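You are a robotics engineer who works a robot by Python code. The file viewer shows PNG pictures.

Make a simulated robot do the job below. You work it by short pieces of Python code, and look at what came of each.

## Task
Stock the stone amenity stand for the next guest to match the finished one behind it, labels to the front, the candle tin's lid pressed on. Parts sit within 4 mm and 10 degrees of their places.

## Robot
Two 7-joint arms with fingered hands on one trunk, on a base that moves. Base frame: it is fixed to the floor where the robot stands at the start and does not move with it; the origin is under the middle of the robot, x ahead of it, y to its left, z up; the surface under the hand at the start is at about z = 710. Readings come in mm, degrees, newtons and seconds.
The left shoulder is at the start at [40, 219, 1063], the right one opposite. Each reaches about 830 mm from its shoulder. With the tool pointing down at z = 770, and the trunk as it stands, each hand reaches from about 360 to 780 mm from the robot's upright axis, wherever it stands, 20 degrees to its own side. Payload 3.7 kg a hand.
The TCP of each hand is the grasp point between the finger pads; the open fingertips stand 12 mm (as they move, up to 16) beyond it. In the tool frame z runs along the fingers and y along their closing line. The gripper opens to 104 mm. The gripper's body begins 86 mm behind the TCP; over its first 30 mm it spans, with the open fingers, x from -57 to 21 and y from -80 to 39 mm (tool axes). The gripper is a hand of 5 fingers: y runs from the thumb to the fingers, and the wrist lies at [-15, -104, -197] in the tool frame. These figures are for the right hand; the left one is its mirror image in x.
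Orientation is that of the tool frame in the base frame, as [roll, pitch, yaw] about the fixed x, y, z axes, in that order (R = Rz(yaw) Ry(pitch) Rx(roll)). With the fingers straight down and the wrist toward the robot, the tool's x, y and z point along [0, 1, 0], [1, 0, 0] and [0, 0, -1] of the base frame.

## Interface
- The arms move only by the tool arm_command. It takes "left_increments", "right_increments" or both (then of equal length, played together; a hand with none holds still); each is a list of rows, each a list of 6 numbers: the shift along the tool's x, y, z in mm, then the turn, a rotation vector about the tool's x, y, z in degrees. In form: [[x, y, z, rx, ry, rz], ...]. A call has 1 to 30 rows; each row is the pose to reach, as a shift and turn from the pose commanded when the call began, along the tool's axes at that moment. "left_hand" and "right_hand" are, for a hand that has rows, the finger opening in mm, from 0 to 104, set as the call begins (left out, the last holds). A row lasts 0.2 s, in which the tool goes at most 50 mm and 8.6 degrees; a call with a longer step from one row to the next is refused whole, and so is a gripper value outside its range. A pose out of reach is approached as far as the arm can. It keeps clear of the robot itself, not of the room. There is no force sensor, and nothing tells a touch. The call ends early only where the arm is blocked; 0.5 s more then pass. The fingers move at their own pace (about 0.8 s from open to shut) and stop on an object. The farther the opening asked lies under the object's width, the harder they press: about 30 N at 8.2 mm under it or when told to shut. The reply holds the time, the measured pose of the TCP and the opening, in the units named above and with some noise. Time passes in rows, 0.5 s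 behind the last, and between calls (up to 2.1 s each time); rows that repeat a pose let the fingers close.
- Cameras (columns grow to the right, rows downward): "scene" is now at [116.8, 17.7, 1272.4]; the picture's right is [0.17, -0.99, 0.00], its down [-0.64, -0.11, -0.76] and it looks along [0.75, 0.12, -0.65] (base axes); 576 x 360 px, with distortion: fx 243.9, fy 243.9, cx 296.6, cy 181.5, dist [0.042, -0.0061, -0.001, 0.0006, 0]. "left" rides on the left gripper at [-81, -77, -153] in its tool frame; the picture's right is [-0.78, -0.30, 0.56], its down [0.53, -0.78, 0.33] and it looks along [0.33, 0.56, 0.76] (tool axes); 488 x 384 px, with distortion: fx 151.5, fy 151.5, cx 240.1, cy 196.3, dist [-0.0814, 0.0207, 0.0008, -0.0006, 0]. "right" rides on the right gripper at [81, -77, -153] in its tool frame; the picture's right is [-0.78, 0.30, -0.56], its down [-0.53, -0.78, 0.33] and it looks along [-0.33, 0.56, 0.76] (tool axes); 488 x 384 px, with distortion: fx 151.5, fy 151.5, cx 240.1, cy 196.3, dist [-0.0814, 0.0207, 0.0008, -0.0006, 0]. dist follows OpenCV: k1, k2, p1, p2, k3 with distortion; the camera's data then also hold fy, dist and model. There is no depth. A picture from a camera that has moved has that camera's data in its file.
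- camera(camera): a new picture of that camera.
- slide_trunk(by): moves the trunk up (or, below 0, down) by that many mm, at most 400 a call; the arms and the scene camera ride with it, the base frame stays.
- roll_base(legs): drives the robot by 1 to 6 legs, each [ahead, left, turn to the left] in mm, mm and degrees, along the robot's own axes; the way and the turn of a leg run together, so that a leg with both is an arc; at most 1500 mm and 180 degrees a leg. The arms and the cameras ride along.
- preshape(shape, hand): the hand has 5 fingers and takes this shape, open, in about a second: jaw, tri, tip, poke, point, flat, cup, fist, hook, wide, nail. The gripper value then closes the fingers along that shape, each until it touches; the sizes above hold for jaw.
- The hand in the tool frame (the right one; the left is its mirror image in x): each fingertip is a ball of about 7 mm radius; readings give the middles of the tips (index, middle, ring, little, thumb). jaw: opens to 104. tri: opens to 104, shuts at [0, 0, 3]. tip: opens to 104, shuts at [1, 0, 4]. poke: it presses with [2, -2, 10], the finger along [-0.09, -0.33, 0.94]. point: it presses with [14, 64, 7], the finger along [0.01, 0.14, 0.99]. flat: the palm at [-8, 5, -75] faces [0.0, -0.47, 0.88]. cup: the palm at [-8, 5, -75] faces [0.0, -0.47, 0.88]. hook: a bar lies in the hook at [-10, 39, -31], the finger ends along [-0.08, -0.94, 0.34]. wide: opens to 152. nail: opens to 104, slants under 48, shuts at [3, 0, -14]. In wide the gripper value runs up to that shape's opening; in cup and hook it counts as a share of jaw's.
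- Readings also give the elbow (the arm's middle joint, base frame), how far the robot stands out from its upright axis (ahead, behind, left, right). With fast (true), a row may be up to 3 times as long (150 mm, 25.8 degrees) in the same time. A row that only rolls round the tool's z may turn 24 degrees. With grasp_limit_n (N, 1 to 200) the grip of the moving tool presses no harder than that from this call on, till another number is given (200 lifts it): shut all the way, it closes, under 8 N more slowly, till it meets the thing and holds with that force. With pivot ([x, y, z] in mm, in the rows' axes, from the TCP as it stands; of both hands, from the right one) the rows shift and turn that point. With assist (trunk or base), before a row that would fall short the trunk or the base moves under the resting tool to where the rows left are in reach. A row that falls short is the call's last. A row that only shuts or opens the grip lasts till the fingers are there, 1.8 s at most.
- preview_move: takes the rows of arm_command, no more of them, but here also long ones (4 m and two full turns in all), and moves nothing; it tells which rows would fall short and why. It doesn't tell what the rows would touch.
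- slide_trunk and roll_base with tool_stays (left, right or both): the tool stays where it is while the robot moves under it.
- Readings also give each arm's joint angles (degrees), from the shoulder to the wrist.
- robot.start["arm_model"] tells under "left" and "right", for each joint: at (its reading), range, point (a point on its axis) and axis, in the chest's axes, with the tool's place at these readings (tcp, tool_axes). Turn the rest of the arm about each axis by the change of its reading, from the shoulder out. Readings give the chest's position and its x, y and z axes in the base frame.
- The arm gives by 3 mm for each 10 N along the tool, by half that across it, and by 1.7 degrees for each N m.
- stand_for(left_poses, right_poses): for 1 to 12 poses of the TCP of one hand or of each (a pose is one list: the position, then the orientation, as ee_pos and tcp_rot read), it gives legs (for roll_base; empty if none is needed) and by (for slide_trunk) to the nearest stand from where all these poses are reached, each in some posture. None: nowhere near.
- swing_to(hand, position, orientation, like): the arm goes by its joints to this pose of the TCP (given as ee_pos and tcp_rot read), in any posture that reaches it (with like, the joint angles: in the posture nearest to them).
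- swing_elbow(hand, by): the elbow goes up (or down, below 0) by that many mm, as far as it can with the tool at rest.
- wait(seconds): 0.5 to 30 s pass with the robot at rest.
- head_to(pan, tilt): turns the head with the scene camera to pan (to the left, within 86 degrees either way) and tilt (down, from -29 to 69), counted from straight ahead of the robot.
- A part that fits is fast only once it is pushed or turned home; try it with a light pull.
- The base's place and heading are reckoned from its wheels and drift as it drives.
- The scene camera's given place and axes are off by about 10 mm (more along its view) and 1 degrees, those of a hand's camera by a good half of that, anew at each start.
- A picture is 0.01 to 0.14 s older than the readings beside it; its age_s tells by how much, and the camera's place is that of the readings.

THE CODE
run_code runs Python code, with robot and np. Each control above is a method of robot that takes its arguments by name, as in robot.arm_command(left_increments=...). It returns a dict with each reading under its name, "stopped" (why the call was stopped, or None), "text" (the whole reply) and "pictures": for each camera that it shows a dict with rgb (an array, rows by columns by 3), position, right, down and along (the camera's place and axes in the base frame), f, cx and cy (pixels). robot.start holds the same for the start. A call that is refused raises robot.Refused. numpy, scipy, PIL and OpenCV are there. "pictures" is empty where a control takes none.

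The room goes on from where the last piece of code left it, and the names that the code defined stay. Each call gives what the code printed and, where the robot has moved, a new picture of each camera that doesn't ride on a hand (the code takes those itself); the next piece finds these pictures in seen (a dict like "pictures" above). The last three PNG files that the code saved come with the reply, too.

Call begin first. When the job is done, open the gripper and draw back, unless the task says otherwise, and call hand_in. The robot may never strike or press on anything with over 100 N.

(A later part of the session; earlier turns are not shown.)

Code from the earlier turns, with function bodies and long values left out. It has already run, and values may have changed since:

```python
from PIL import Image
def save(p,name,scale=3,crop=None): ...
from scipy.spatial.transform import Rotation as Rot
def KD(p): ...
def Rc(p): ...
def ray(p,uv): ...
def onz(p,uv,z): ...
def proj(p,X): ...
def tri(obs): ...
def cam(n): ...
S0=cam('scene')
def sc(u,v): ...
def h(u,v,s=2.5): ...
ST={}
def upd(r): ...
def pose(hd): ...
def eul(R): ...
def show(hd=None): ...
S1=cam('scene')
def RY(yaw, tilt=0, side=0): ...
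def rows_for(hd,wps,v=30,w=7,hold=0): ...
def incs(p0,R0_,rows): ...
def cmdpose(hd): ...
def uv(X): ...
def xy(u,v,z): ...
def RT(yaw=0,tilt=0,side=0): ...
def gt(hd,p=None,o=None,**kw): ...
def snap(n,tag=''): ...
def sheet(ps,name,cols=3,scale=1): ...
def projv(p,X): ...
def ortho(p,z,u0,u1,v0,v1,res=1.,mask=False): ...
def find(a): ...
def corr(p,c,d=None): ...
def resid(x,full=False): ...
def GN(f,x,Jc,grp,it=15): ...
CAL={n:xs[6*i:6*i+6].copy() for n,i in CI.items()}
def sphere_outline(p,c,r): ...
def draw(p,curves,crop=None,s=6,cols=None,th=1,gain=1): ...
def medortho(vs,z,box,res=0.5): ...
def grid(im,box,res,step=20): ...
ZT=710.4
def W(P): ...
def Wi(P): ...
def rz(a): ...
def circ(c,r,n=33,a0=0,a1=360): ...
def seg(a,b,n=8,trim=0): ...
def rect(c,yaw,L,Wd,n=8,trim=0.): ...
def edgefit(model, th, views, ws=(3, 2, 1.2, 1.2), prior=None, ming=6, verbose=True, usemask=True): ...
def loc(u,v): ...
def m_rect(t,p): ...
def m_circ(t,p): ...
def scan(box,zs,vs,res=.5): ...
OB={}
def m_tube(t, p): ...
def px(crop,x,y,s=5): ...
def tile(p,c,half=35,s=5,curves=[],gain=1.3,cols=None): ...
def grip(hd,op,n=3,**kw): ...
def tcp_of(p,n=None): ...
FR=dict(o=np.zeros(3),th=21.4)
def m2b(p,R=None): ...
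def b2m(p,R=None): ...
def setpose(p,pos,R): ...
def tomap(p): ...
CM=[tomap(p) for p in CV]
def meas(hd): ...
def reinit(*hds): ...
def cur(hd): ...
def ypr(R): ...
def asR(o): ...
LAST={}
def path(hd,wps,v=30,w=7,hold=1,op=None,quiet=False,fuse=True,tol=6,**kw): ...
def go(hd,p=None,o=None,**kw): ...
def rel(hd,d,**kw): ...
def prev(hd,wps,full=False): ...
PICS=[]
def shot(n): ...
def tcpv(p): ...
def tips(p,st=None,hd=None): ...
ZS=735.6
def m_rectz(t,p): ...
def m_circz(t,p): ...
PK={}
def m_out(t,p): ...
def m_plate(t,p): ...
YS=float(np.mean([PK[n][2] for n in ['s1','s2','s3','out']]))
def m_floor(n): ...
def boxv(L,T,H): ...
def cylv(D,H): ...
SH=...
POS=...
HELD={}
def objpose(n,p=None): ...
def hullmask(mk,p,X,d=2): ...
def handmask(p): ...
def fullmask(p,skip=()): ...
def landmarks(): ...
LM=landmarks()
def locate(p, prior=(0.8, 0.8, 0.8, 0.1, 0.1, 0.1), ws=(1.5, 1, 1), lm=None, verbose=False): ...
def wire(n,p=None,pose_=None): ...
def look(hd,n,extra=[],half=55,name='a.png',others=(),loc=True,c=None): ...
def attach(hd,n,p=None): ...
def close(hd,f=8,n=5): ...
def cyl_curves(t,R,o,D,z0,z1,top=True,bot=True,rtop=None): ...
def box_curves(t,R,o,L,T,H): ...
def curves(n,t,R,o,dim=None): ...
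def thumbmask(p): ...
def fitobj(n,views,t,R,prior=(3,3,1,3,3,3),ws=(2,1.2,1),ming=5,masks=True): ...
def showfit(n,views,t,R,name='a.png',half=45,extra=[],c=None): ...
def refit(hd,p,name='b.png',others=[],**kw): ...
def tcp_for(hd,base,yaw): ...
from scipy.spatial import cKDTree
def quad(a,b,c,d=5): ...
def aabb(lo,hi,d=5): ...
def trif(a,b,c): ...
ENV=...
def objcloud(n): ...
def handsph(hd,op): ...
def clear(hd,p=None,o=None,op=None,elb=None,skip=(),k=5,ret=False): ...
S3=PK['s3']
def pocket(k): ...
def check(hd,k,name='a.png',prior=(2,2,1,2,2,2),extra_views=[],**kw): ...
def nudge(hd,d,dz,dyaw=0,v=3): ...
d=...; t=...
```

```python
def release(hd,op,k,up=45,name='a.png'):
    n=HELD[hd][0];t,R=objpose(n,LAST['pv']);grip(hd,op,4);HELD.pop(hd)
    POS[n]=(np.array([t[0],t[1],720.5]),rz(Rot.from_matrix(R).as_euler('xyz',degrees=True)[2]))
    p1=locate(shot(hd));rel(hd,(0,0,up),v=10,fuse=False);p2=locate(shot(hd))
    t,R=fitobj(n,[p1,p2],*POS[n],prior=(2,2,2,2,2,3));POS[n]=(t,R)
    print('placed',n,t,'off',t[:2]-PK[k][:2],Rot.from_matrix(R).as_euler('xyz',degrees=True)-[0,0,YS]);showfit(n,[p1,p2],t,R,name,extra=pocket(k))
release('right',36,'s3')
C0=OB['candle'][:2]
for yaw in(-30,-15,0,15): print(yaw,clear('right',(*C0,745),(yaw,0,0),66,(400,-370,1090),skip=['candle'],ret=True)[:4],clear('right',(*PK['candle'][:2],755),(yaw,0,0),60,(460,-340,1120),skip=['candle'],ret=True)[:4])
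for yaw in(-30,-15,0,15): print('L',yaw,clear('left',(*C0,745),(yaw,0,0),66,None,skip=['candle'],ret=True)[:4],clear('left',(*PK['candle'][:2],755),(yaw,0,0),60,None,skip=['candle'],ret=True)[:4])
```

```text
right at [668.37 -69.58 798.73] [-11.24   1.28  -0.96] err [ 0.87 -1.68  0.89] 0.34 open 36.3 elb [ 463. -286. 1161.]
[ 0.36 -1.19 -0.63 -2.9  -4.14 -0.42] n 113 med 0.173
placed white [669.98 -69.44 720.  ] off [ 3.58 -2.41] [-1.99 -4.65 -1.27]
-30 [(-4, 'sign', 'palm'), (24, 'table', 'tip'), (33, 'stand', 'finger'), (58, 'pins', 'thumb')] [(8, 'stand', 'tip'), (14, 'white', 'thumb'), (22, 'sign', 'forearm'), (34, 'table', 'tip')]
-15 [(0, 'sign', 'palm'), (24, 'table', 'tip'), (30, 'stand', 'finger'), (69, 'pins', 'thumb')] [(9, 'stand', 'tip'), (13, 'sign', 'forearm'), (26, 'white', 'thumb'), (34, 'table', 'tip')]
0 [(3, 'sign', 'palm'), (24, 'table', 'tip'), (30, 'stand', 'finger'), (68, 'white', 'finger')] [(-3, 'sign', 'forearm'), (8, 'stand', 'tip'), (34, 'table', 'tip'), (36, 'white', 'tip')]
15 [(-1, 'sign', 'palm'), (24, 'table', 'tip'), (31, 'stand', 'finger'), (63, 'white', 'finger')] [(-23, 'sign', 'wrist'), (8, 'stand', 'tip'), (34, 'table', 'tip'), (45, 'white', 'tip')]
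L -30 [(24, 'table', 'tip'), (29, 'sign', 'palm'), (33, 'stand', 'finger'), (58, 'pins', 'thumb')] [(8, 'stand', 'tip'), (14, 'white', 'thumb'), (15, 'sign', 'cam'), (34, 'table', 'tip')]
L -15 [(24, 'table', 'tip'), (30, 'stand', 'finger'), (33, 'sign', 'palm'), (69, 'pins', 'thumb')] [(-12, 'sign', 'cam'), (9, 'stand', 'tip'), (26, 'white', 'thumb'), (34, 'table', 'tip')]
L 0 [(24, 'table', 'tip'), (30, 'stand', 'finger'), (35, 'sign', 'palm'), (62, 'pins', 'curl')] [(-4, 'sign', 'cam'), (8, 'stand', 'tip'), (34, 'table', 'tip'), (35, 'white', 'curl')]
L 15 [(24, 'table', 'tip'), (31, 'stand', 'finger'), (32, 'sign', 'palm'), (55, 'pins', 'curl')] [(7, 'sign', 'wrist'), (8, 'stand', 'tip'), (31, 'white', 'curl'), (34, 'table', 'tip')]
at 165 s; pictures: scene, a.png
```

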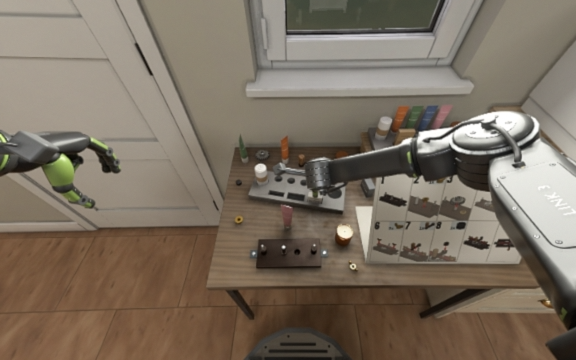

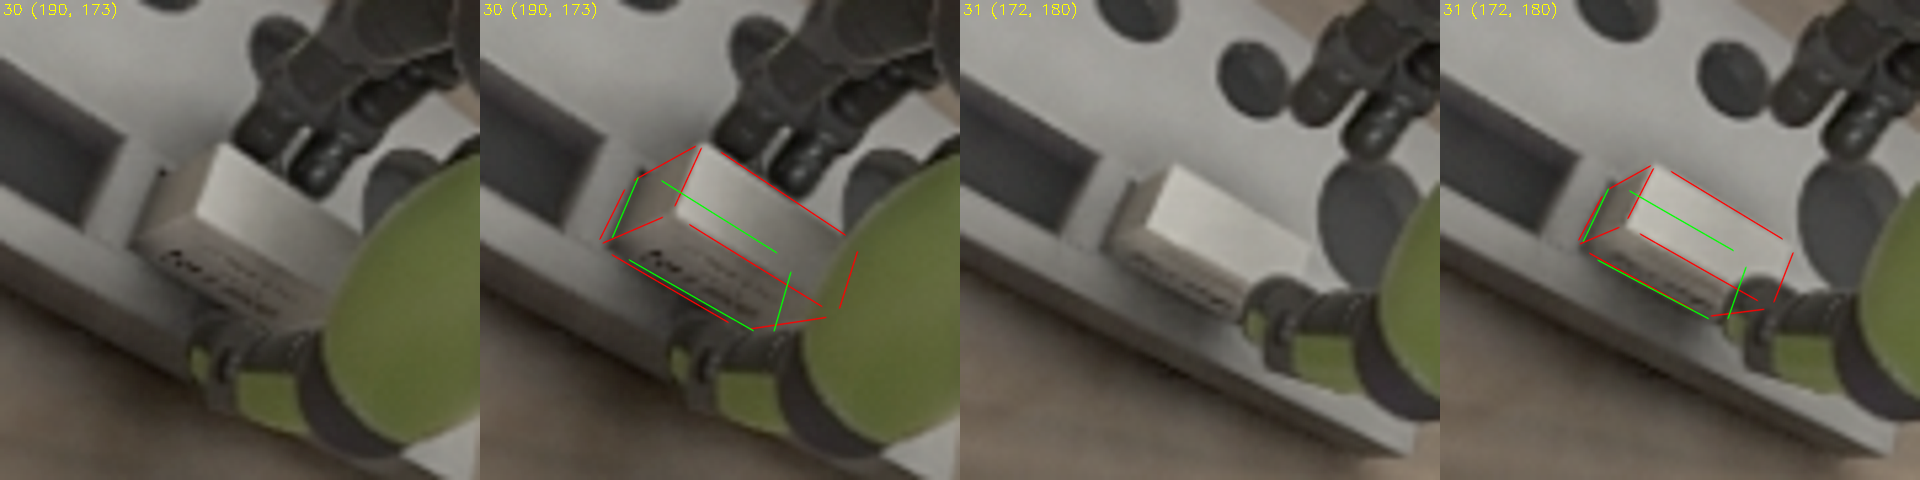

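```python
def fitobj(n,views,t,R,prior=(3,3,1,3,3,3),ws=(2,1.2,1),ming=5,masks=True,zmin=None):
    c=t+R@[0,0,SH[n][:,2].max()*.75]
    def P(x): Q=Rot.from_rotvec(x[3:],degrees=True).as_matrix(); return Q@(t-c)+c+x[:3],Q@R
    instand=np.all(np.abs(rz(-YS)@(t-[711,-10.5,0]))[:2]<[57,159])
    zmin=zmin or (ZS+1.5 if instand and t[2]<ZS else -1)
    keep={}
    for p in views:
        if masks: p['mask']=thumbmask(p)
        keep[id(p)]=[k[:,2]>zmin for k in curves(n,t,R,p['position'])]
    Ol={id(p):R.T@(p['position']-t) for p in views}
    def m(x,p):
        t2,R2=P(x); o=p['position'] if n not in('white','gray','tan') else t2+R2@Ol[id(p)]
        return [k[s] for k,s in zip(curves(n,t2,R2,o),keep[id(p)]) if s.sum()>2]
    x=edgefit(m,np.zeros(6),views,ws,prior=prior,ming=ming)
    return P(x)
t,R=fitobj('white',[PICS[30],PICS[31]],np.array([*S3[:2],720.5]),rz(YS),prior=(2,2,2,.5,.5,3));POS['white']=(t,R);print(t,t[:2]-S3[:2],Rot.from_matrix(R).as_euler('xyz',degrees=True))
go('right',(620,-70,950));go('right',(560,-90,1120),(0,0,0));go('right',(400,-330,1150),(0,0,0),hold=2)
prev('left',[((400,380,900),RY(-80,25,0))])
go('left',(400,380,900),(-80,25,0),hold=3)
pl_=shot('left');save(pl_,'a.png',3)
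```

```text
[ 0.68 -2.04 -1.16  0.08 -1.99  0.38] n 69 med 0.179
[668.17 -69.03 719.36] [ 1.77 -1.99] [  0.45  -1.94 -10.37]
right at [618.44 -67.62 949.79] [-10.7    1.46  -0.76] err [-1.56  2.38 -0.21] 0.28 open 36.3 elb [ 460. -328. 1261.]
right at [ 558.27  -88.84 1119.39] [-0.15 -0.02 -0.13] err [-1.73  1.16 -0.61] 0.2 open 36.3 elb [ 397. -393. 1352.]
!! err [58.69 84.37 -9.89] 0.18355593556068464 at [ 458.69 -245.63 1140.11]
t: 170.0
left_ee_pos: [320.1, 489.2, 1060.6]
left_tcp_rot: [179.9, 0.1, 111.7]
left_opening: 59.6
left_shape: tri
left_fingertips: [[-8.4, 37.3, 3.9], [7.8, 37.0, 3.4], [24.8, -6.7, -55.6], [36.1, -7.5, -62.1], [0.1, -38.7, 2.3]]
left_joint angles: [73.2, 97.2, -66.5, 135.7, 71.6, -65.0, 44.0]
left_elbow: [-70.1, 530.3, 1239.3]
right_ee_pos: [516.4, -61.5, 1139.0]
right_tcp_rot: [179.9, 0.1, 111.3
Traceback (most recent call last):
  File "code42", line 18, in <module>
    go('right',(620,-70,950));go('right',(560,-90,1120),(0,0,0));go('right',(400,-330,1150),(0,0,0),hold=2)
                                                                 ~~^^^^^^^^^^^^^^^^^^^^^^^^^^^^^^^^^^^^^^^^
  File "code25", line 49, in go
    def go(hd,p=None,o=None,**kw): return path(hd,[(p,o)],**kw)
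                                          ~~~~^^^^^^^^^^^^^^^^^
  File "code25", line 44, in path
    raise RuntimeError('move off')
RuntimeError: move off
at 170 s; pictures: scene
```

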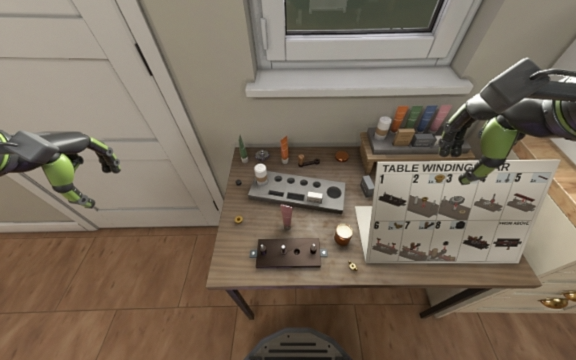

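```python
print(LAST['r']['text'][-700:]);show('right')
go('right',(520,-300,1130),(0,0,0),hold=2)
prev('left',[((400,380,900),RY(-80,25,0))])
go('left',(400,380,900),(-80,25,0),hold=3)
pl_=shot('left');save(pl_,'a.png',3)
```

```text
[9.2, 25.5, 4.0], [-8.5, 25.8, 3.8], [-24.8, -8.0, -55.1], [-35.3, -8.6, -62.8], [0.4, -26.1, 3.3]]
right_joint angles: [128.6, 72.8, -99.5, 143.8, -96.4, 85.2, -108.4]
right_elbow: [426.5, -403.5, 1293.1]
right hand out of reach, approached as far as the arm can: row 7 (row 7: joint 4 at its end (1 is at the shoulder); short by 17.0 mm and 0.0 degrees)
right joints allow a turn about the tool's z of: [0.0, -40.0]
trunk travel left (down, up): [-464.0, 8.0]
robot x, y, heading: [114.4, 23.4, 22.2]
stands out: [436.0, 297.0, 605.0, 578.0]
chest position: [113.3, 27.4, 1225.2]
chest axes: [[0.9283, 0.3719, -0.0007], [-0.3719, 0.9283, -0.0004], [0.0005, 0.0007, 1.0]]
head pan, tilt: [0.0, 52.1]
right [516.4, -61.5, 1139.0] [179.9, 0.1, 111.3] open 36.3 J [128.6, 72.8, -99.5, 143.8, -96.4, 85.2, -108.4] elb [426.5, -403.5, 1293.1]
t 170.0 base [114.4, 23.4, 22.2] trunk [-464.0, 8.0]
right at [ 521.99 -299.98 1128.37] [-0.05 -0.2   0.38] err [ 1.99  0.02 -1.63] 0.43 open 36.3 elb [ 233. -540. 1267.]
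every row is in reach
left at [397.32 380.37 900.17] [-79.7   25.26   0.12] err [-2.68  0.37  0.17] 0.41 open 59.6 elb [ 158.  520. 1215.]
at 175 s; pictures: scene, a.png
```

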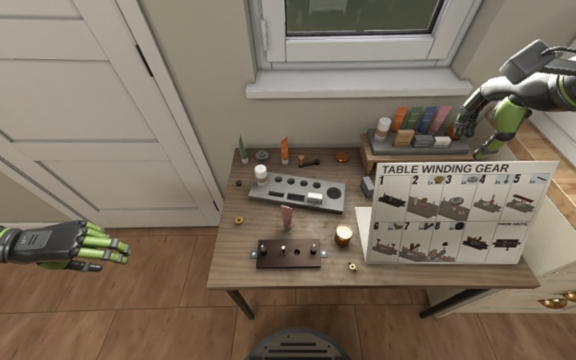

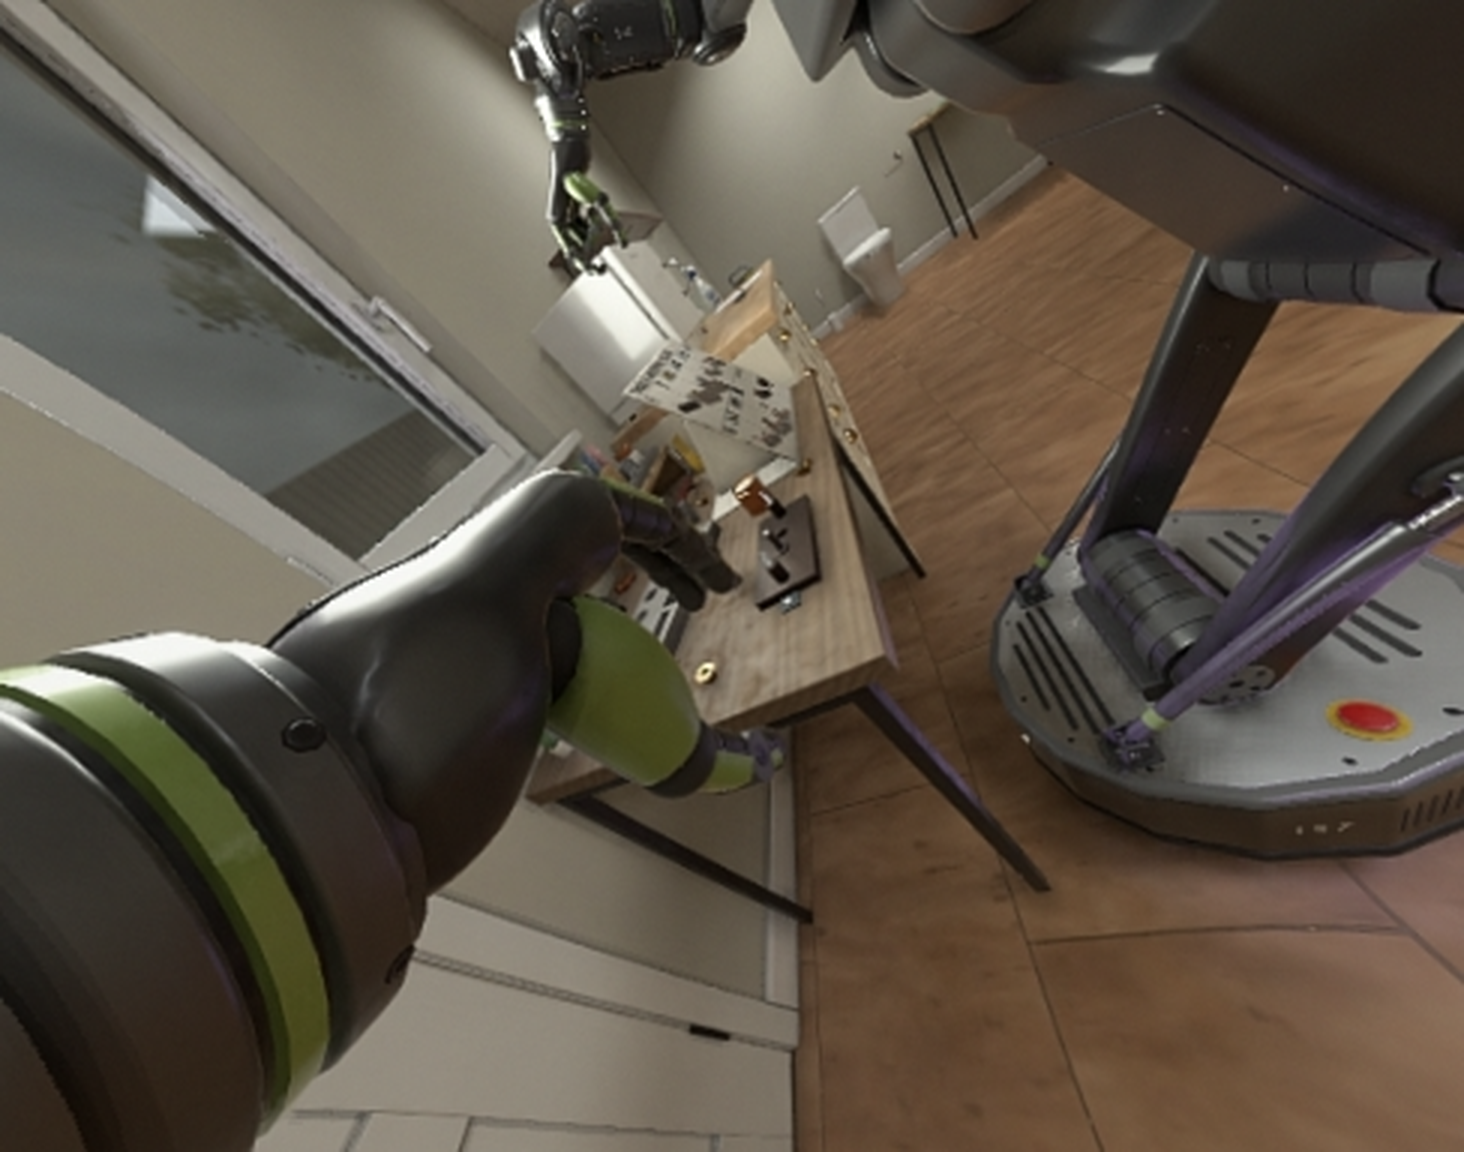

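```python
print('leg',onz(pl_,h(1040,890,3),0),'legFR',onz(pl_,h(920,574,3),0))
S0['name']='scene';S1['name']='scene'
s0=tomap(corr(S0,CAL['scene']));s1=tomap(corr(S1,CAL['scene']))
for q in[(905,985),(930,1045),(1010,1082),(1080,1055)]: print('bin bottom',onz(s0,sc(*q),0))
for q in[(746,683),(785,695),(812,682)]: print('bin bottom1',onz(s1,h(*q),0))
for z in(250,280,310): print('rim',z,onz(s0,sc(1090,990),z),onz(s1,h(812,658),z))
print('legFR',onz(s1,h(910,716),0))
print('base',b2m([*ST['robot x, y, heading'][:2],0]))
for z in(150,190,230): print(z,[onz(pl_,h(*q,3),z).round() for q in[(991,650),(1005,715),(1050,760),(1150,795),(1280,808),(1015,590)]], onz(PICS[21],(293,329),z))
box=(-250,800,-700,350)
Image.fromarray(np.hstack([grid(ortho(pl_,190,*box,1.5),box,1.5,100),grid(ortho(s0,0,*box,1.5),box,1.5,100)])).save('a.png');robot.wait(seconds=.5);
```

```text
leg [448.76 227.23   0.  ] legFR [ 467.31 -653.99    0.  ]
bin bottom [ 737.14 -340.23    0.  ]
bin bottom [ 669.16 -345.41    0.  ]
bin bottom [ 616.86 -412.76    0.  ]
bin bottom [ 628.59 -493.92    0.  ]
bin bottom1 [ 680.73 -337.86    0.  ]
bin bottom1 [ 614.4  -407.17    0.  ]
bin bottom1 [ 613.24 -480.21    0.  ]
rim 250 [ 577.11 -433.47  250.  ] [ 565.66 -429.65  250.  ]
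rim 280 [ 563.3  -421.41  280.  ] [ 553.73 -419.83  280.  ]
rim 310 [ 549.5  -409.35  310.  ] [ 541.8  -410.02  310.  ]
legFR [ 446.86 -639.93    0.  ]
base [115.05 -19.96   0.  ]
150 [array([ 360., -168.,  150.]), array([383., -18., 150.]), array([344.,  85., 150.]), array([242., 170., 150.]), array([129., 211., 150.]), array([ 264., -297.,  150.])] [373.7    7.46 150.  ]
190 [array([ 357., -137.,  190.]), array([379.,   7., 190.]), array([342., 105., 190.]), array([245., 186., 190.]), array([137., 225., 190.]), array([ 265., -260.,  190.])] [368.66   6.76 190.  ]
230 [array([ 354., -105.,  230.]), array([375.,  31., 230.]), array([340., 124., 230.]), array([248., 201., 230.]), array([145., 238., 230.]), array([ 267., -222.,  230.])] [363.63   6.06 230.  ]
at 175 s; pictures: scene, a.png
```

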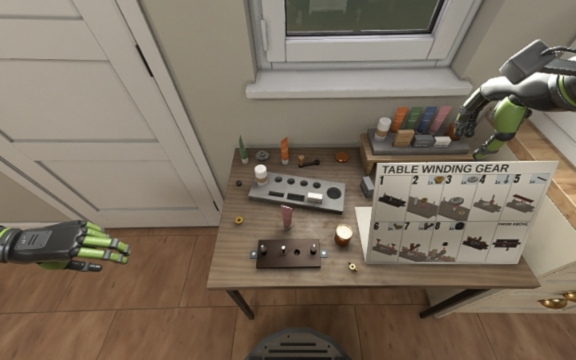

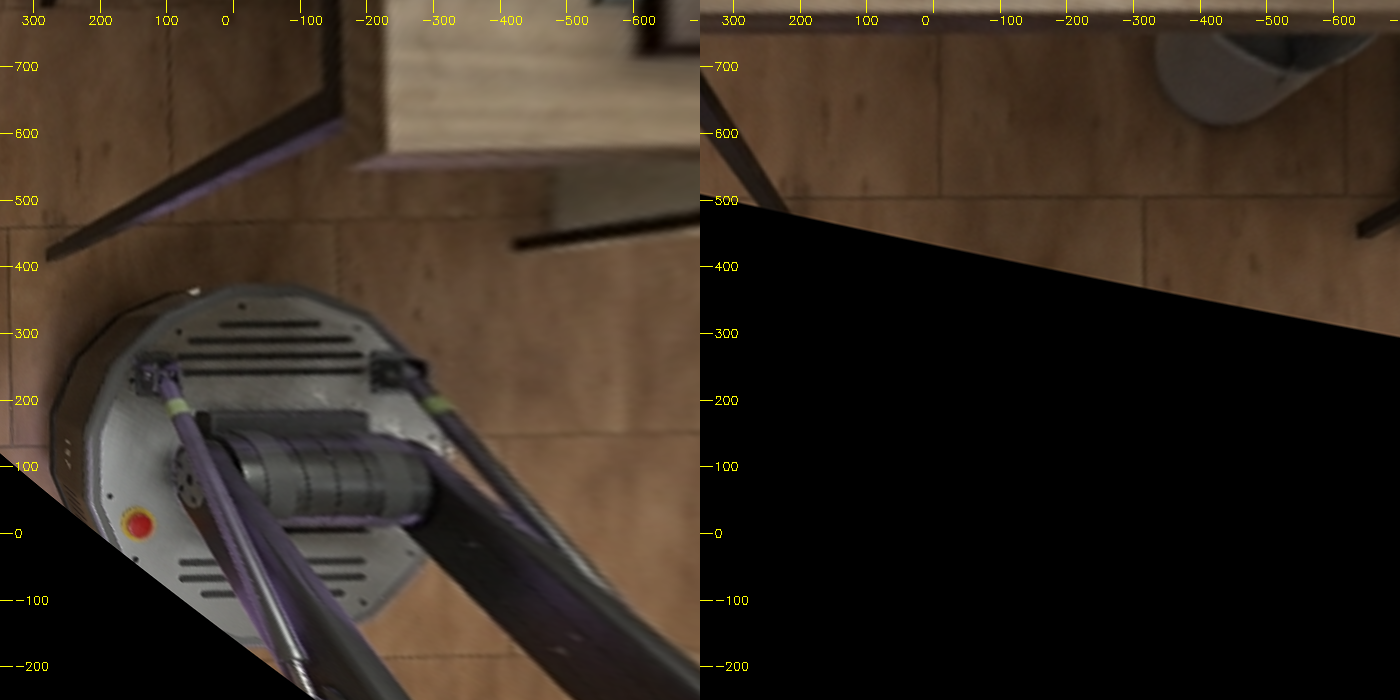

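```python
def basepos(): 
    x,y,hh=ST['robot x, y, heading']; return np.r_[b2m([x,y,0])[:2],hh-FR['th']]
def drive(u,v,head=None,**kw):
    b=basepos(); d=rz(-b[2])@np.array([u-b[0],v-b[1],0]); legs=[[float(d[0]),float(d[1]),0]]
    if head is not None and abs(head-b[2])>1.5: legs.append([0,0,float(head-b[2])])
    r=upd(robot.roll_base(legs=legs,**kw)); upd(robot.wait(seconds=.5)); reinit(); print('base',basepos(),r['text'][-200:] if r['stopped'] else '')
def refix(views,ws=(5,3,2,1,1),prior=(10,10,1,1),lm=None):
    # rigid drift (du,dv,dz,dyaw) of the landmarks as seen in the present map frame; folds it into FR
    c=np.array([650,0,0.]);lm=lm or LM
    for p in views: p['mask']=fullmask(p)
    m=lambda t,_:[(k-c)@rz(t[3]).T+c+t[:3] for k in lm]
    t=edgefit(m,np.zeros(4),views,ws,prior=prior)
    FR['o']=FR['o']+rz(FR['th'])@(c+np.array([t[0],t[1],0])-rz(t[3])@c);FR['th']+=t[3];print(FR);return t
def showlm(p,name,half=90,c=(650,0,730)):
    Image.fromarray(tile(p,c,half,5,LM)).save(name)
go('left',(480,230,1020),(-20,0,0),hold=2)
drive(115,-110);drive(265,-110)
upd(robot.head_to(pan=15,tilt=60))
p=shot('left');s=shot('scene');refix([p,s])
p=shot('left');showlm(p,'a.png',120);locate(p,verbose=True);show()
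```

```text
left at [ 480.19  230.74 1017.56] [-20.22  -0.05  -0.02] err [ 0.19  0.74 -2.44] 0.23 open 59.6 elb [ 209.  514. 1220.]
base [ 112.53 -102.31    0.4 ] 
base [ 263.95 -110.85   -0.1 ] 
[ 0.07  0.16 -1.11 -0.04] n 648 med 0.128
{'o': array([-0.16,  0.61,  0.  ]), 'th': np.float64(21.358783495364584)}
[-0.23  0.24  0.17  0.04  0.01  0.02] n 335 med 0.066
left [538.0, 353.0, 1018.5] [-179.8, 0.0, 90.9] open 59.6 J [81.2, 82.6, -83.1, 140.1, 63.6, -61.0, 43.2] elb [183.0, 524.6, 1218.2]
right [768.2, -127.9, 1127.7] [-179.8, -0.3, 111.1] open 36.3 J [122.1, 77.3, -102.0, 130.7, -101.9, 78.3, -124.8] elb [588.9, -454.3, 1266.2]
t 183.9 base [286.2, -7.0, 21.3] trunk [-462.0, 9.0]
at 184 s; pictures: scene, a.png
```

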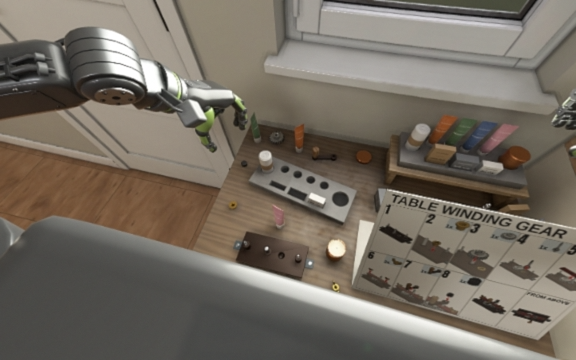

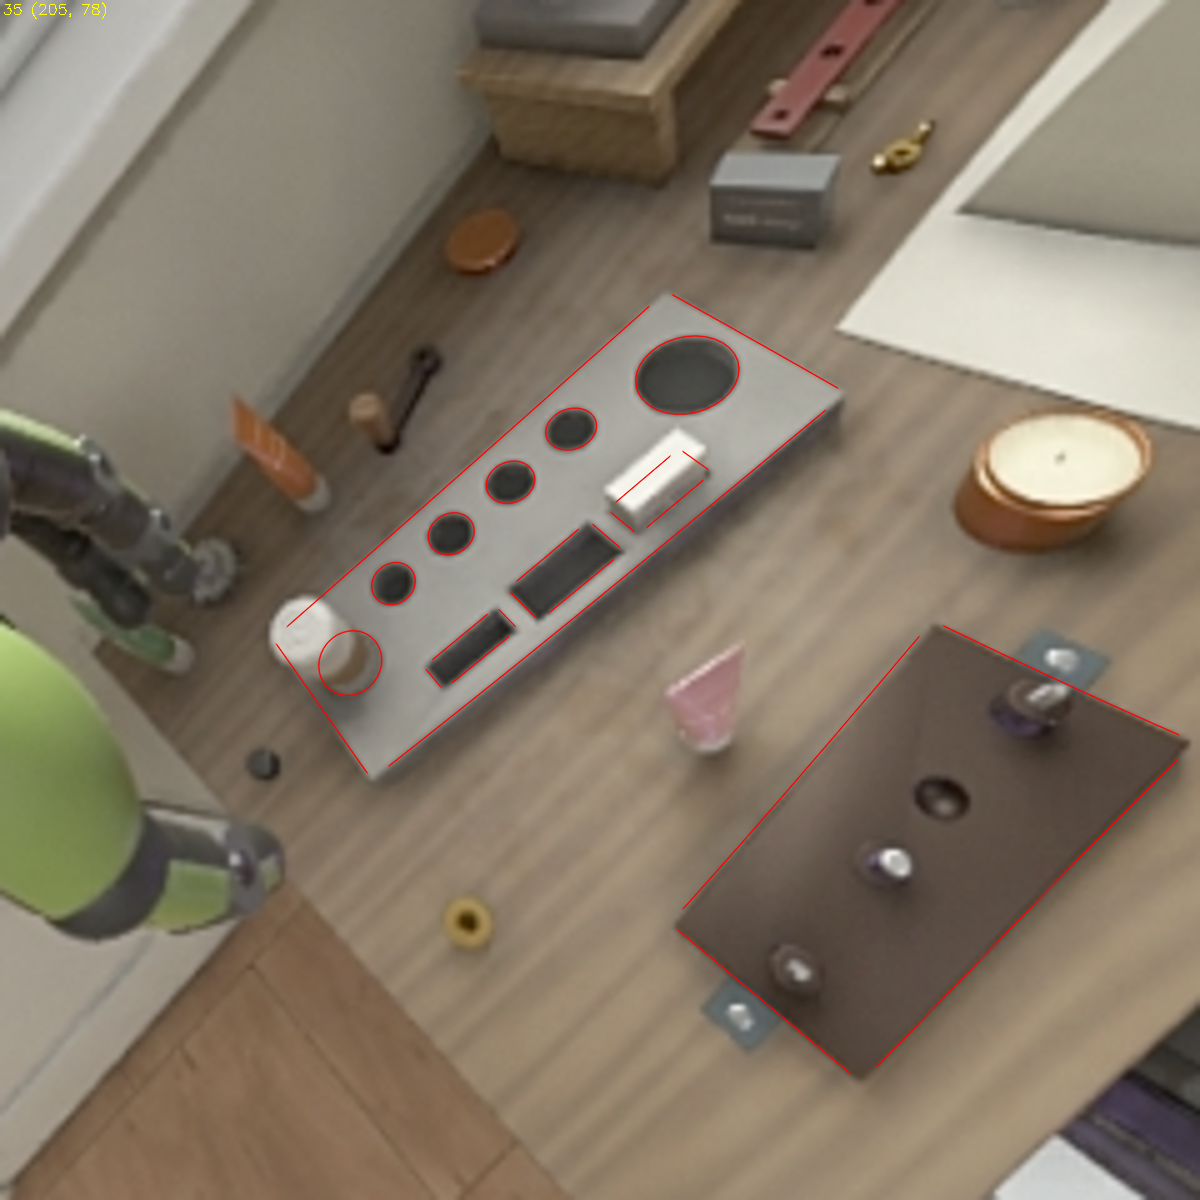

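```python
G0=OB['gray'];POS['white']=(np.array([667.4,-67.5,720.3]),rz(YS))
for side in(-15,-8,0,8,15):
    for z in(744,780,820): print(side,z,clear('left',(G0[0],G0[1],z),(G0[3],0,side),40,(520,60,1120),skip=['gray','table'],ret=True)[:4])
prev('left',[((700,-100,850),RY(-78)),((G0[0],G0[1],800),RY(-78)),((G0[0],G0[1],744),RY(-78)),((700,-100,800),RY(-78)),((678,-3.5,754),RY(YS))])
```

```text
-15 744 [(-3, 'shelf', 'palm'), (3, 'refstand', 'palm'), (38, 'stand', 'thumb'), (49, 'reftowel', 'palm')]
-15 780 [(10, 'shelf', 'curl'), (12, 'refstand', 'curl'), (33, 'sign', 'cam'), (47, 'reftowel', 'palm')]
-15 820 [(28, 'refstand', 'curl'), (33, 'sign', 'cam'), (47, 'reftowel', 'palm'), (47, 'shelf', 'curl')]
-8 744 [(5, 'shelf', 'curl'), (10, 'refstand', 'palm'), (33, 'sign', 'cam'), (39, 'stand', 'thumb')]
-8 780 [(17, 'refstand', 'curl'), (17, 'shelf', 'curl'), (17, 'sign', 'cam'), (55, 'reftowel', 'palm')]
-8 820 [(13, 'sign', 'cam'), (36, 'refstand', 'curl'), (52, 'shelf', 'finger'), (55, 'reftowel', 'palm')]
0 744 [(11, 'shelf', 'curl'), (18, 'sign', 'cam'), (20, 'refstand', 'palm'), (40, 'stand', 'thumb')]
0 780 [(3, 'sign', 'cam'), (23, 'refstand', 'curl'), (26, 'shelf', 'curl'), (58, 'stand', 'tip')]
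0 820 [(-6, 'sign', 'cam'), (45, 'refstand', 'curl'), (53, 'shelf', 'tip'), (64, 'reftowel', 'palm')]
8 744 [(6, 'sign', 'cam'), (18, 'shelf', 'curl'), (29, 'refstand', 'curl'), (41, 'stand', 'thumb')]
8 780 [(-8, 'sign', 'cam'), (30, 'refstand', 'curl'), (35, 'shelf', 'curl'), (58, 'stand', 'tip')]
8 820 [(-9, 'sign', 'cam'), (53, 'shelf', 'tip'), (54, 'refstand', 'curl'), (69, 'refbox', 'curl')]
15 744 [(-2, 'sign', 'cam'), (25, 'shelf', 'curl'), (35, 'refstand', 'curl'), (41, 'stand', 'thumb')]
15 780 [(-14, 'sign', 'cam'), (38, 'refstand', 'curl'), (43, 'shelf', 'curl'), (58, 'stand', 'tip')]
15 820 [(-6, 'sign', 'cam'), (53, 'shelf', 'tip'), (59, 'refstand', 'finger'), (72, 'refbox', 'curl')]
every row is in reach
at 184 s; pictures: scene
```

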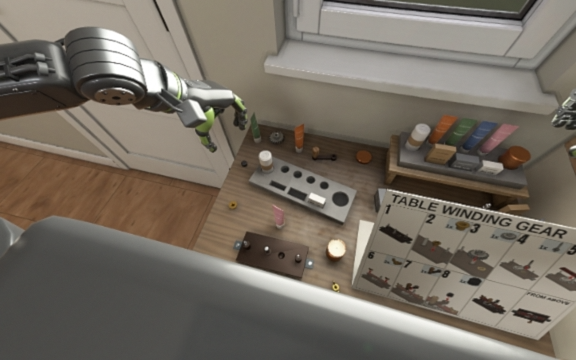

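```python
def showhand(s,hd,pz,op,half=60,sc_=8,c=None):
    t,R=pz;nm,P,r=handsph(hd,op);P=P@R.T+t
    return tile(s,P[3] if c is None else c,half,sc_,[sphere_outline(s,k,q) for k,q,n in zip(P,r,nm) if n in('cam','wrist','flange')],1.5)
s=shot('scene');p=shot('left')
ims=[showhand(s,'left',tcpv(p),60),showhand(PICS[3],'left',tcpv(PICS[4]),40),showhand(PICS[12],'left',tcpv(PICS[11]),40),showhand(PICS[21],'right',tcpv(PICS[20]),40)]
sheet(ims,'a.png',2,0.8)
p35=PICS[35];P35=lambda x,y:px((205,78),x,y)
print('top FL',*tri([(p35,P35(657,97)),(CM[18],h(1244,390,3)),(CM[12],px((340,110),141,351))]))
print('top BL',*tri([(p35,P35(459,72)),(CM[18],h(1192,196,3)),(CM[12],px((340,110),102,218))]))
print('foot FL',*tri([(p35,P35(664,181)),(CM[18],h(1207,451,3))]))
print('ref FL bottom',*tri([(p35,P35(641,53)),(CM[18],h(1299,348,3)),(CM[12],px((340,110),166,320))]))
robot.wait(seconds=.5);
```

```text
top FL [ 793.13 -252.58  793.51] [3.0, 3.2, 0.2]
top BL [ 928.79 -246.69  797.09] [0.6, 1.6, 1.4]
foot FL [ 797.5  -263.22  715.12] [0.5, 0.5]
ref FL bottom [ 808.47 -268.44  806.58] [0.5, 1.6, 1.6]
at 184 s; pictures: scene, a.png
```

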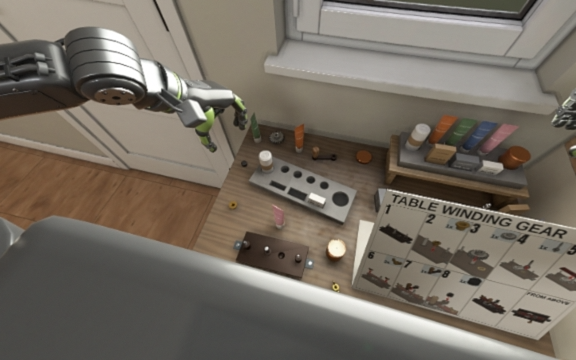

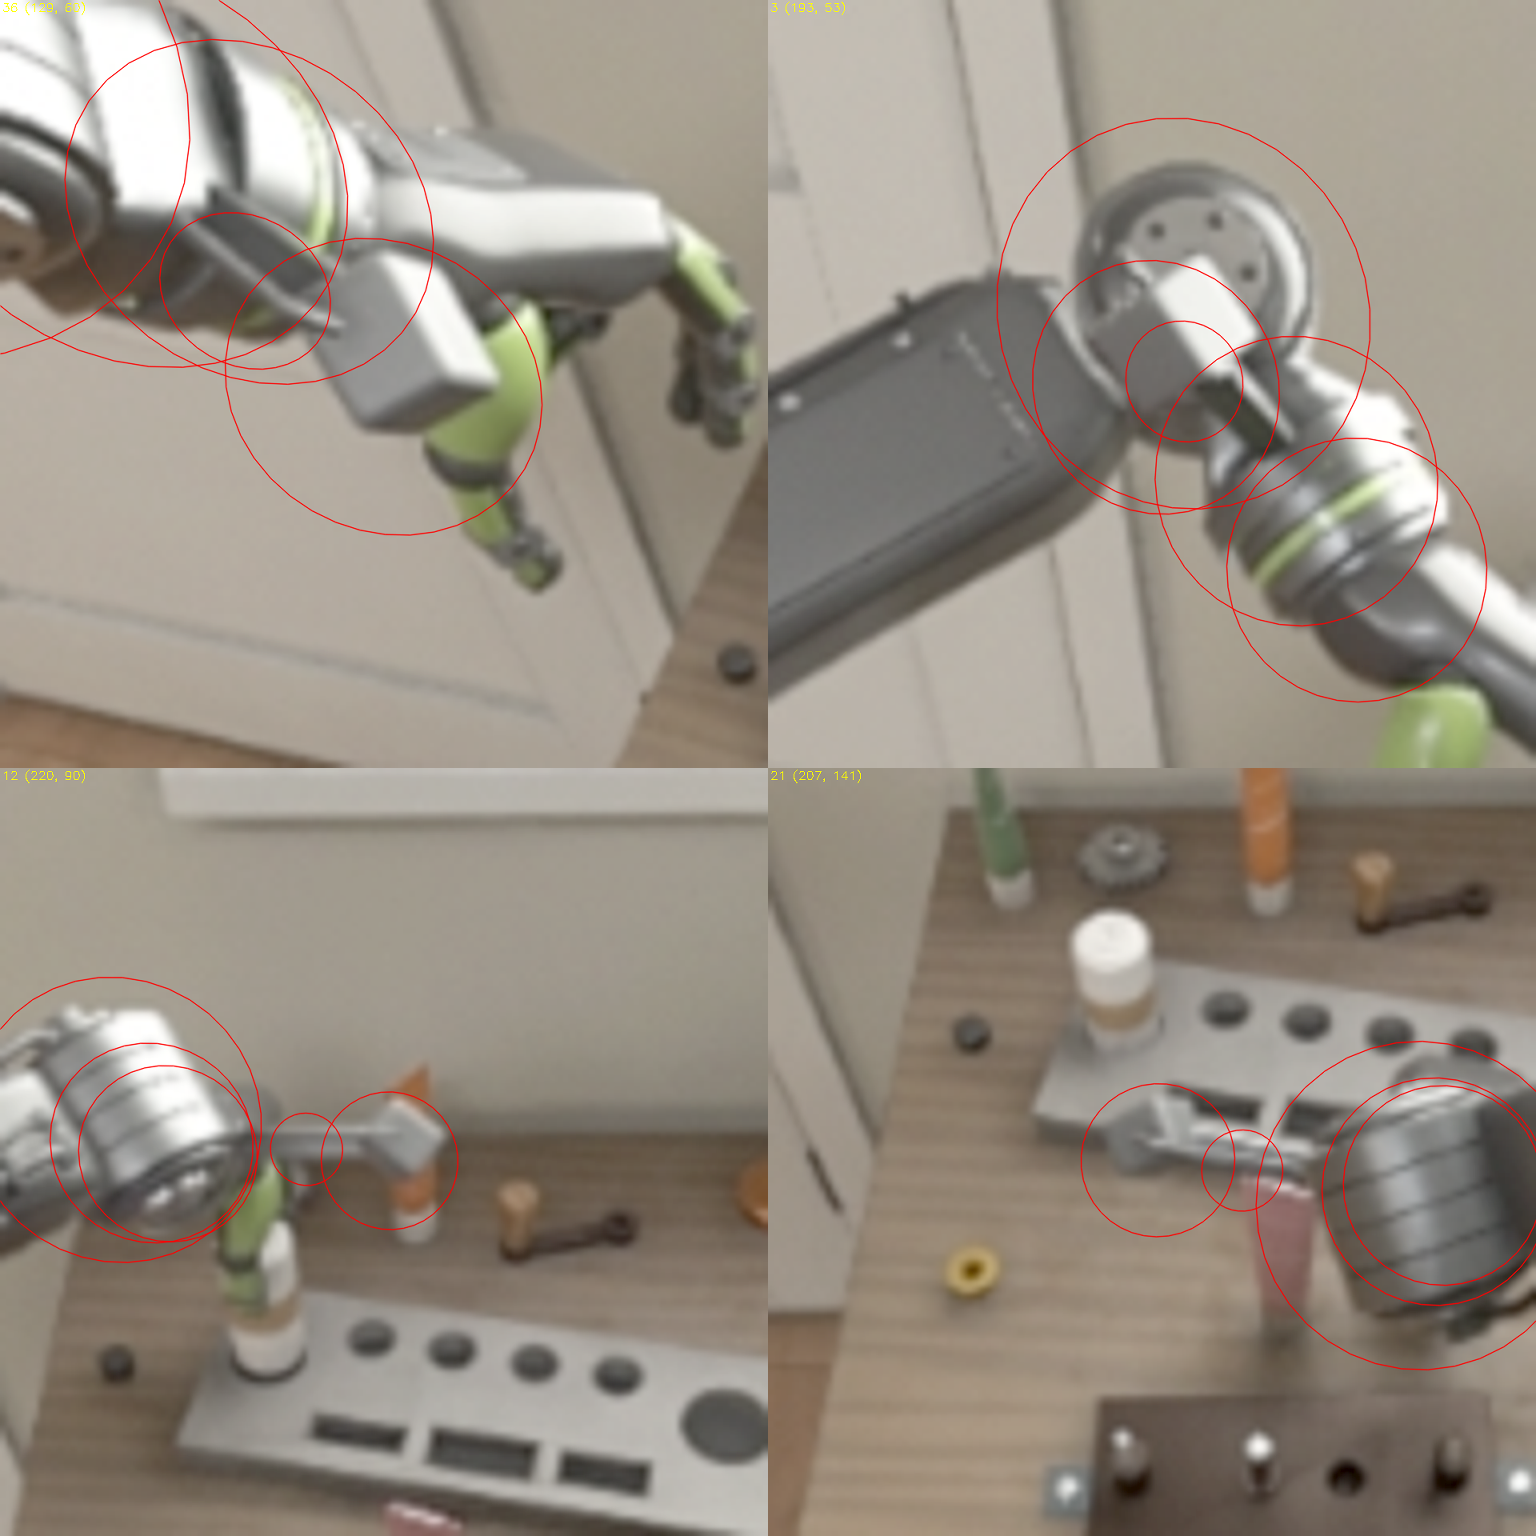

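```python
_hs=handsph
def handsph(hd,op):
    nm,P,r=_hs(hd,op);sg=1 if hd=='right' else -1;P[3]=[85*sg,-82,-165];r[3]=20;P[4]=[52*sg,-84,-168];r[4]=12;return nm,P,r
ENV.update(shelf=aabb((793,-606,712),(930,-249,803)),refstand=aabb((807,-590,803),(925,-268,830)),refbox=aabb((814,-520,830),(844,-335,886)),reftubes=aabb((875,-520,830),(905,-335,937)),reftowel=aabb((848,-322,830),(890,-280,905)),refcandle=aabb((843,-580,830),(895,-528,870)))
TREES={k:cKDTree(v) for k,v in ENV.items()}
def clearpath(hd,wps,op,elb=None,skip=(),n=6):
    best={}
    for (a,A),(b,B) in zip(wps[:-1],wps[1:]):
        A=asR(A);B=asR(B);rv=Rot.from_matrix(A.T@B).as_rotvec()
        for k in np.linspace(0,1,n):
            q=np.array(a)*(1-k)+np.array(b)*k
            for d,o,part in clear(hd,q,A@Rot.from_rotvec(rv*k).as_matrix(),op,elb,skip,ret=True):
                if o not in best or d<best[o][0]: best[o]=(d,o,part,tuple(int(x) for x in q))
    print(sorted(best.values())[:5])
oG=(G0[3],0,0)
WP=[(cur('left')[0],cur('left')[1]),((700,-80,900),oG),((712,-140,800),oG),((718,-190,779),oG),((G0[0]-2,G0[1],779),oG)]
clearpath('left',WP,40,(520,100,1130))
clear('left',(G0[0]-2,G0[1],747),oG,40,(520,60,1120),skip=['gray'])
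go('left',*WP[1],op=40,hold=2);clear('left')
go('left',*WP[2],v=20,hold=2);clear('left')
go('left',*WP[3],v=15,hold=2);clear('left')
p=locate(shot('left'));print(tcpv(p)[0]);t,R=fitobj('gray',[p],*POS['gray'],prior=(2,2,.5,.3,.3,2),ming=4);showfit('gray',[p],t,R,'a.png');save(p,'b.png',3)
```

```text
[(3, 'sign', 'cam', (720, -250, 779)), (9, 'gray', 'tip', (719, -214, 779)), (22, 'shelf', 'curl', (719, -226, 779)), (26, 'refstand', 'curl', (720, -250, 779)), (33, 'stand', 'tip', (718, -190, 779))]
clear [(12, 'shelf', 'curl'), (16, 'sign', 'cam'), (24, 'refstand', 'palm'), (26, 'table', 'tip'), (42, 'stand', 'thumb')]
left at [701.53 -76.68 901.85] [-78.16   0.23  -0.15] err [1.53 3.32 1.85] 0.33 open 41.1 elb [ 554.  283. 1146.]
clear [(107, 'sign', 'finger'), (129, 'white', 'tip'), (141, 'pink', 'tip'), (154, 'stand', 'tip'), (157, 'sill', 'palm')]
left at [ 711.85 -142.91  798.59] [-78.16   0.01   0.11] err [-0.15 -2.91 -1.41] 0.21 open 41.1 elb [ 570.  204. 1093.]
clear [(46, 'white', 'tip'), (53, 'stand', 'tip'), (68, 'gray', 'finger'), (78, 'table', 'tip'), (82, 'shelf', 'finger')]
left at [ 716.93 -190.81  777.38] [-77.82  -0.1   -0.12] err [-1.07 -0.81 -1.62] 0.22 open 41.1 elb [ 581.  158. 1078.]
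clear [(19, 'gray', 'finger'), (33, 'stand', 'tip'), (42, 'shelf', 'curl'), (57, 'sign', 'cam'), (57, 'table', 'tip')]
[ 717.61 -190.5   777.3 ]
[-0.43  0.64 -0.14 -0.06  0.52  0.01] n 75 med 0.066
at 191 s; pictures: scene, a.png, b.png
```

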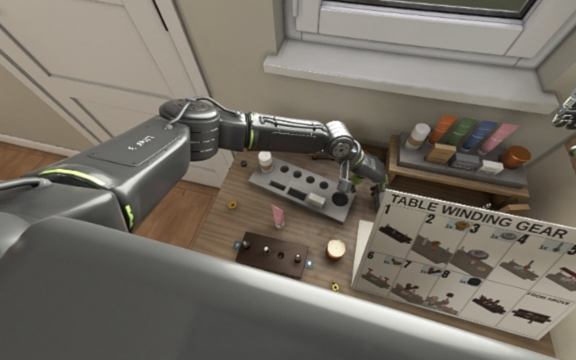

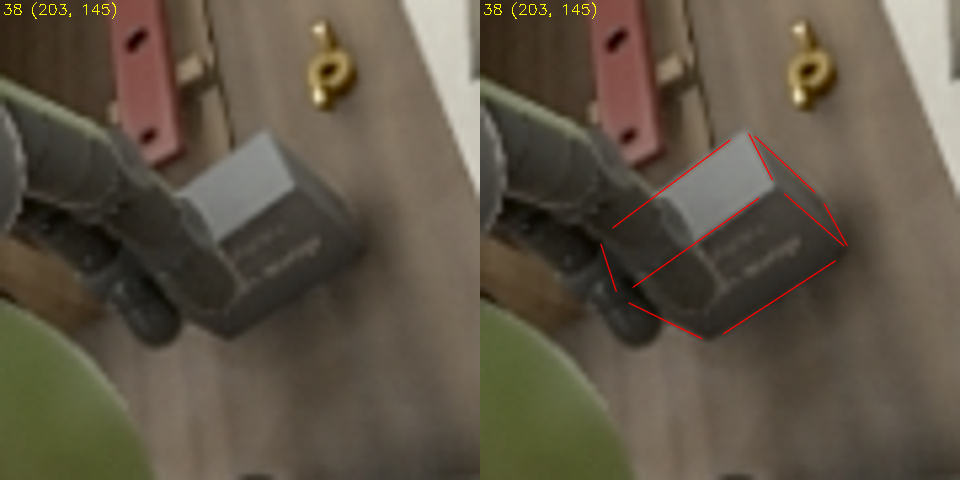

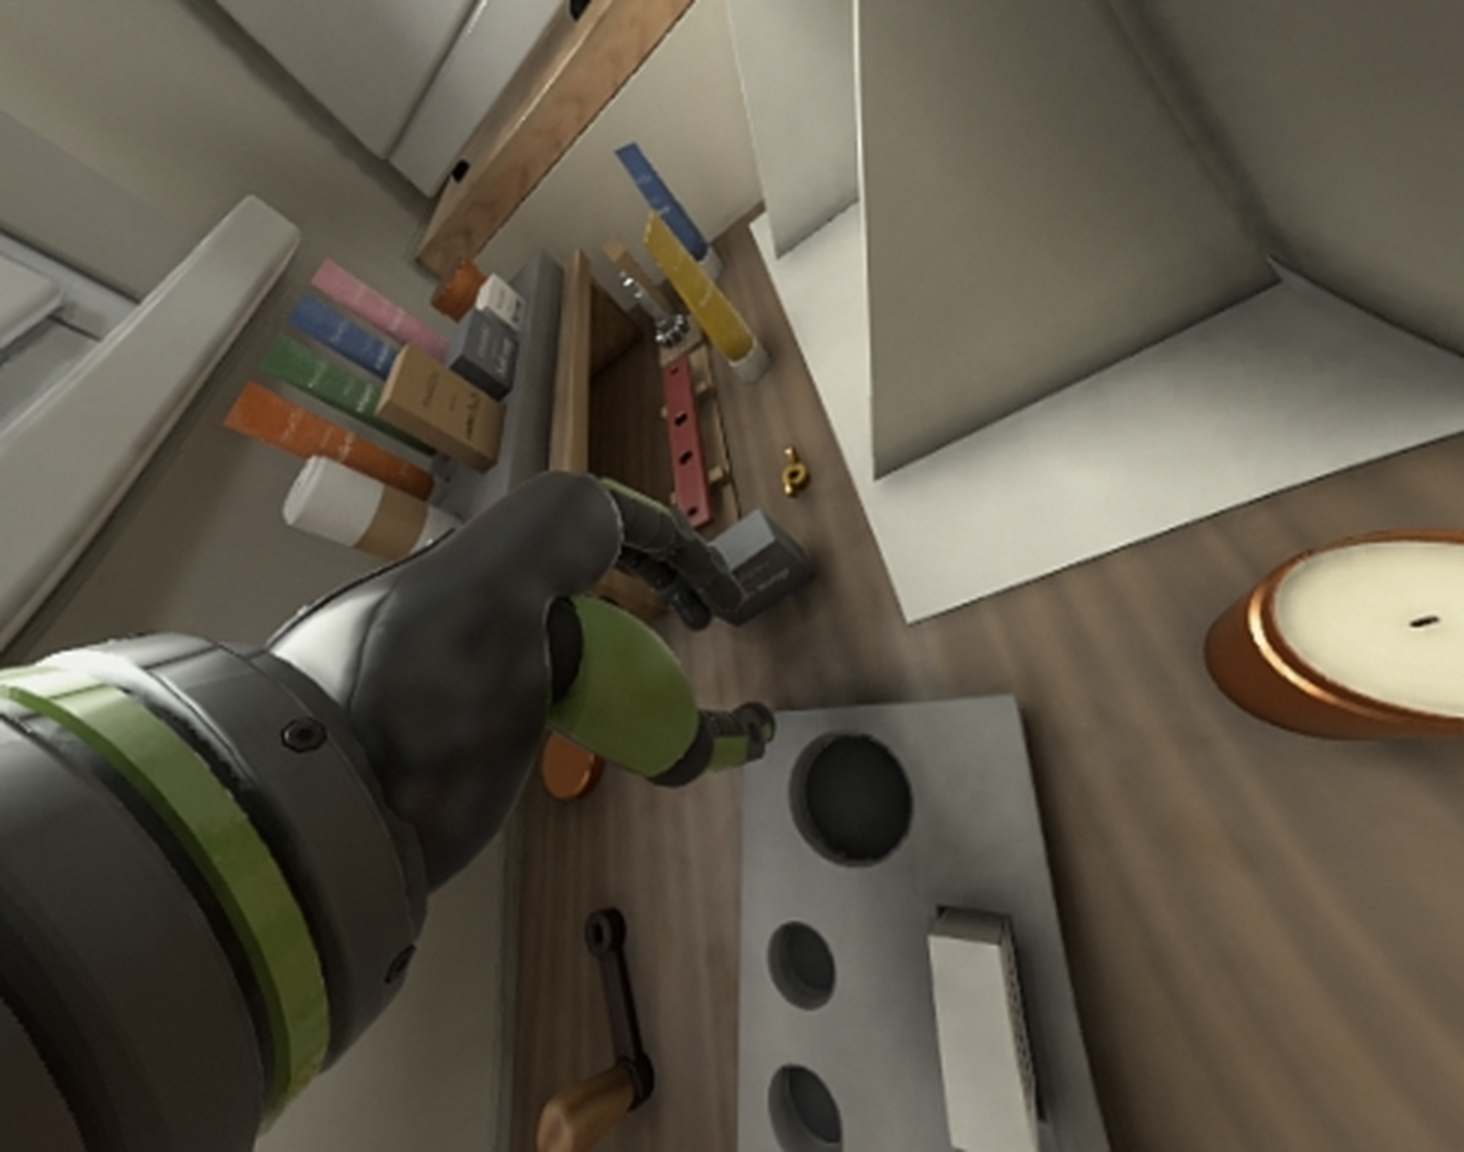

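```python
POS['gray']=(np.array([722.3,-249.9,ZT]),rz(-78))
hdv=rz(-78)@[1,0,0];lf=rz(-78)@[0,1,0];Gc=np.array([722.3,-249.9,0])
for sd in(0,-4):
  for op,back,l in[(56,12,4),(60,15,3),(64,17,2)]:
    o=(-78,0,sd);A=Gc-back*hdv+l*lf+[0,0,777];B=Gc-back*hdv+[0,0,755];C=Gc-1*lf+[0,0,747]
    print(sd,op,back);clearpath('left',[(cur('left')[0],o),(A,o),(B,o),(C,o)],op,(585,110,1070),skip=['table','stand'])
```

```text
0 56 12
[(5, 'gray', 'tip', (721, -237, 763)), (11, 'shelf', 'curl', (721, -250, 747)), (15, 'sign', 'cam', (723, -237, 777)), (23, 'refstand', 'palm', (721, -250, 747)), (66, 'reftowel', 'palm', (721, -247, 748))]
0 60 15
[(4, 'gray', 'tip', (720, -234, 763)), (11, 'shelf', 'curl', (721, -250, 747)), (17, 'sign', 'cam', (722, -234, 777)), (23, 'refstand', 'palm', (721, -250, 747)), (64, 'white', 'thumb', (717, -190, 778))]
0 64 17
[(4, 'gray', 'tip', (719, -233, 763)), (11, 'shelf', 'curl', (721, -250, 747)), (17, 'sign', 'cam', (721, -250, 747)), (23, 'refstand', 'palm', (721, -250, 747)), (62, 'white', 'thumb', (717, -190, 778))]
-4 56 12
[(5, 'gray', 'tip', (721, -237, 763)), (8, 'shelf', 'curl', (721, -250, 747)), (18, 'refstand', 'palm', (721, -250, 747)), (21, 'sign', 'cam', (723, -237, 777)), (61, 'reftowel', 'palm', (721, -250, 747))]
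-4 60 15
[(4, 'gray', 'tip', (720, -234, 763)), (8, 'shelf', 'curl', (721, -250, 747)), (18, 'refstand', 'palm', (721, -250, 747)), (23, 'sign', 'cam', (722, -234, 777)), (61, 'reftowel', 'palm', (721, -250, 747))]
-4 64 17
[(4, 'gray', 'tip', (719, -233, 763)), (8, 'shelf', 'curl', (721, -250, 747)), (18, 'refstand', 'palm', (721, -250, 747)), (23, 'sign', 'cam', (720, -232, 777)), (61, 'reftowel', 'palm', (721, -250, 747))]
at 191 s; pictures: none, as the robot has not moved
```

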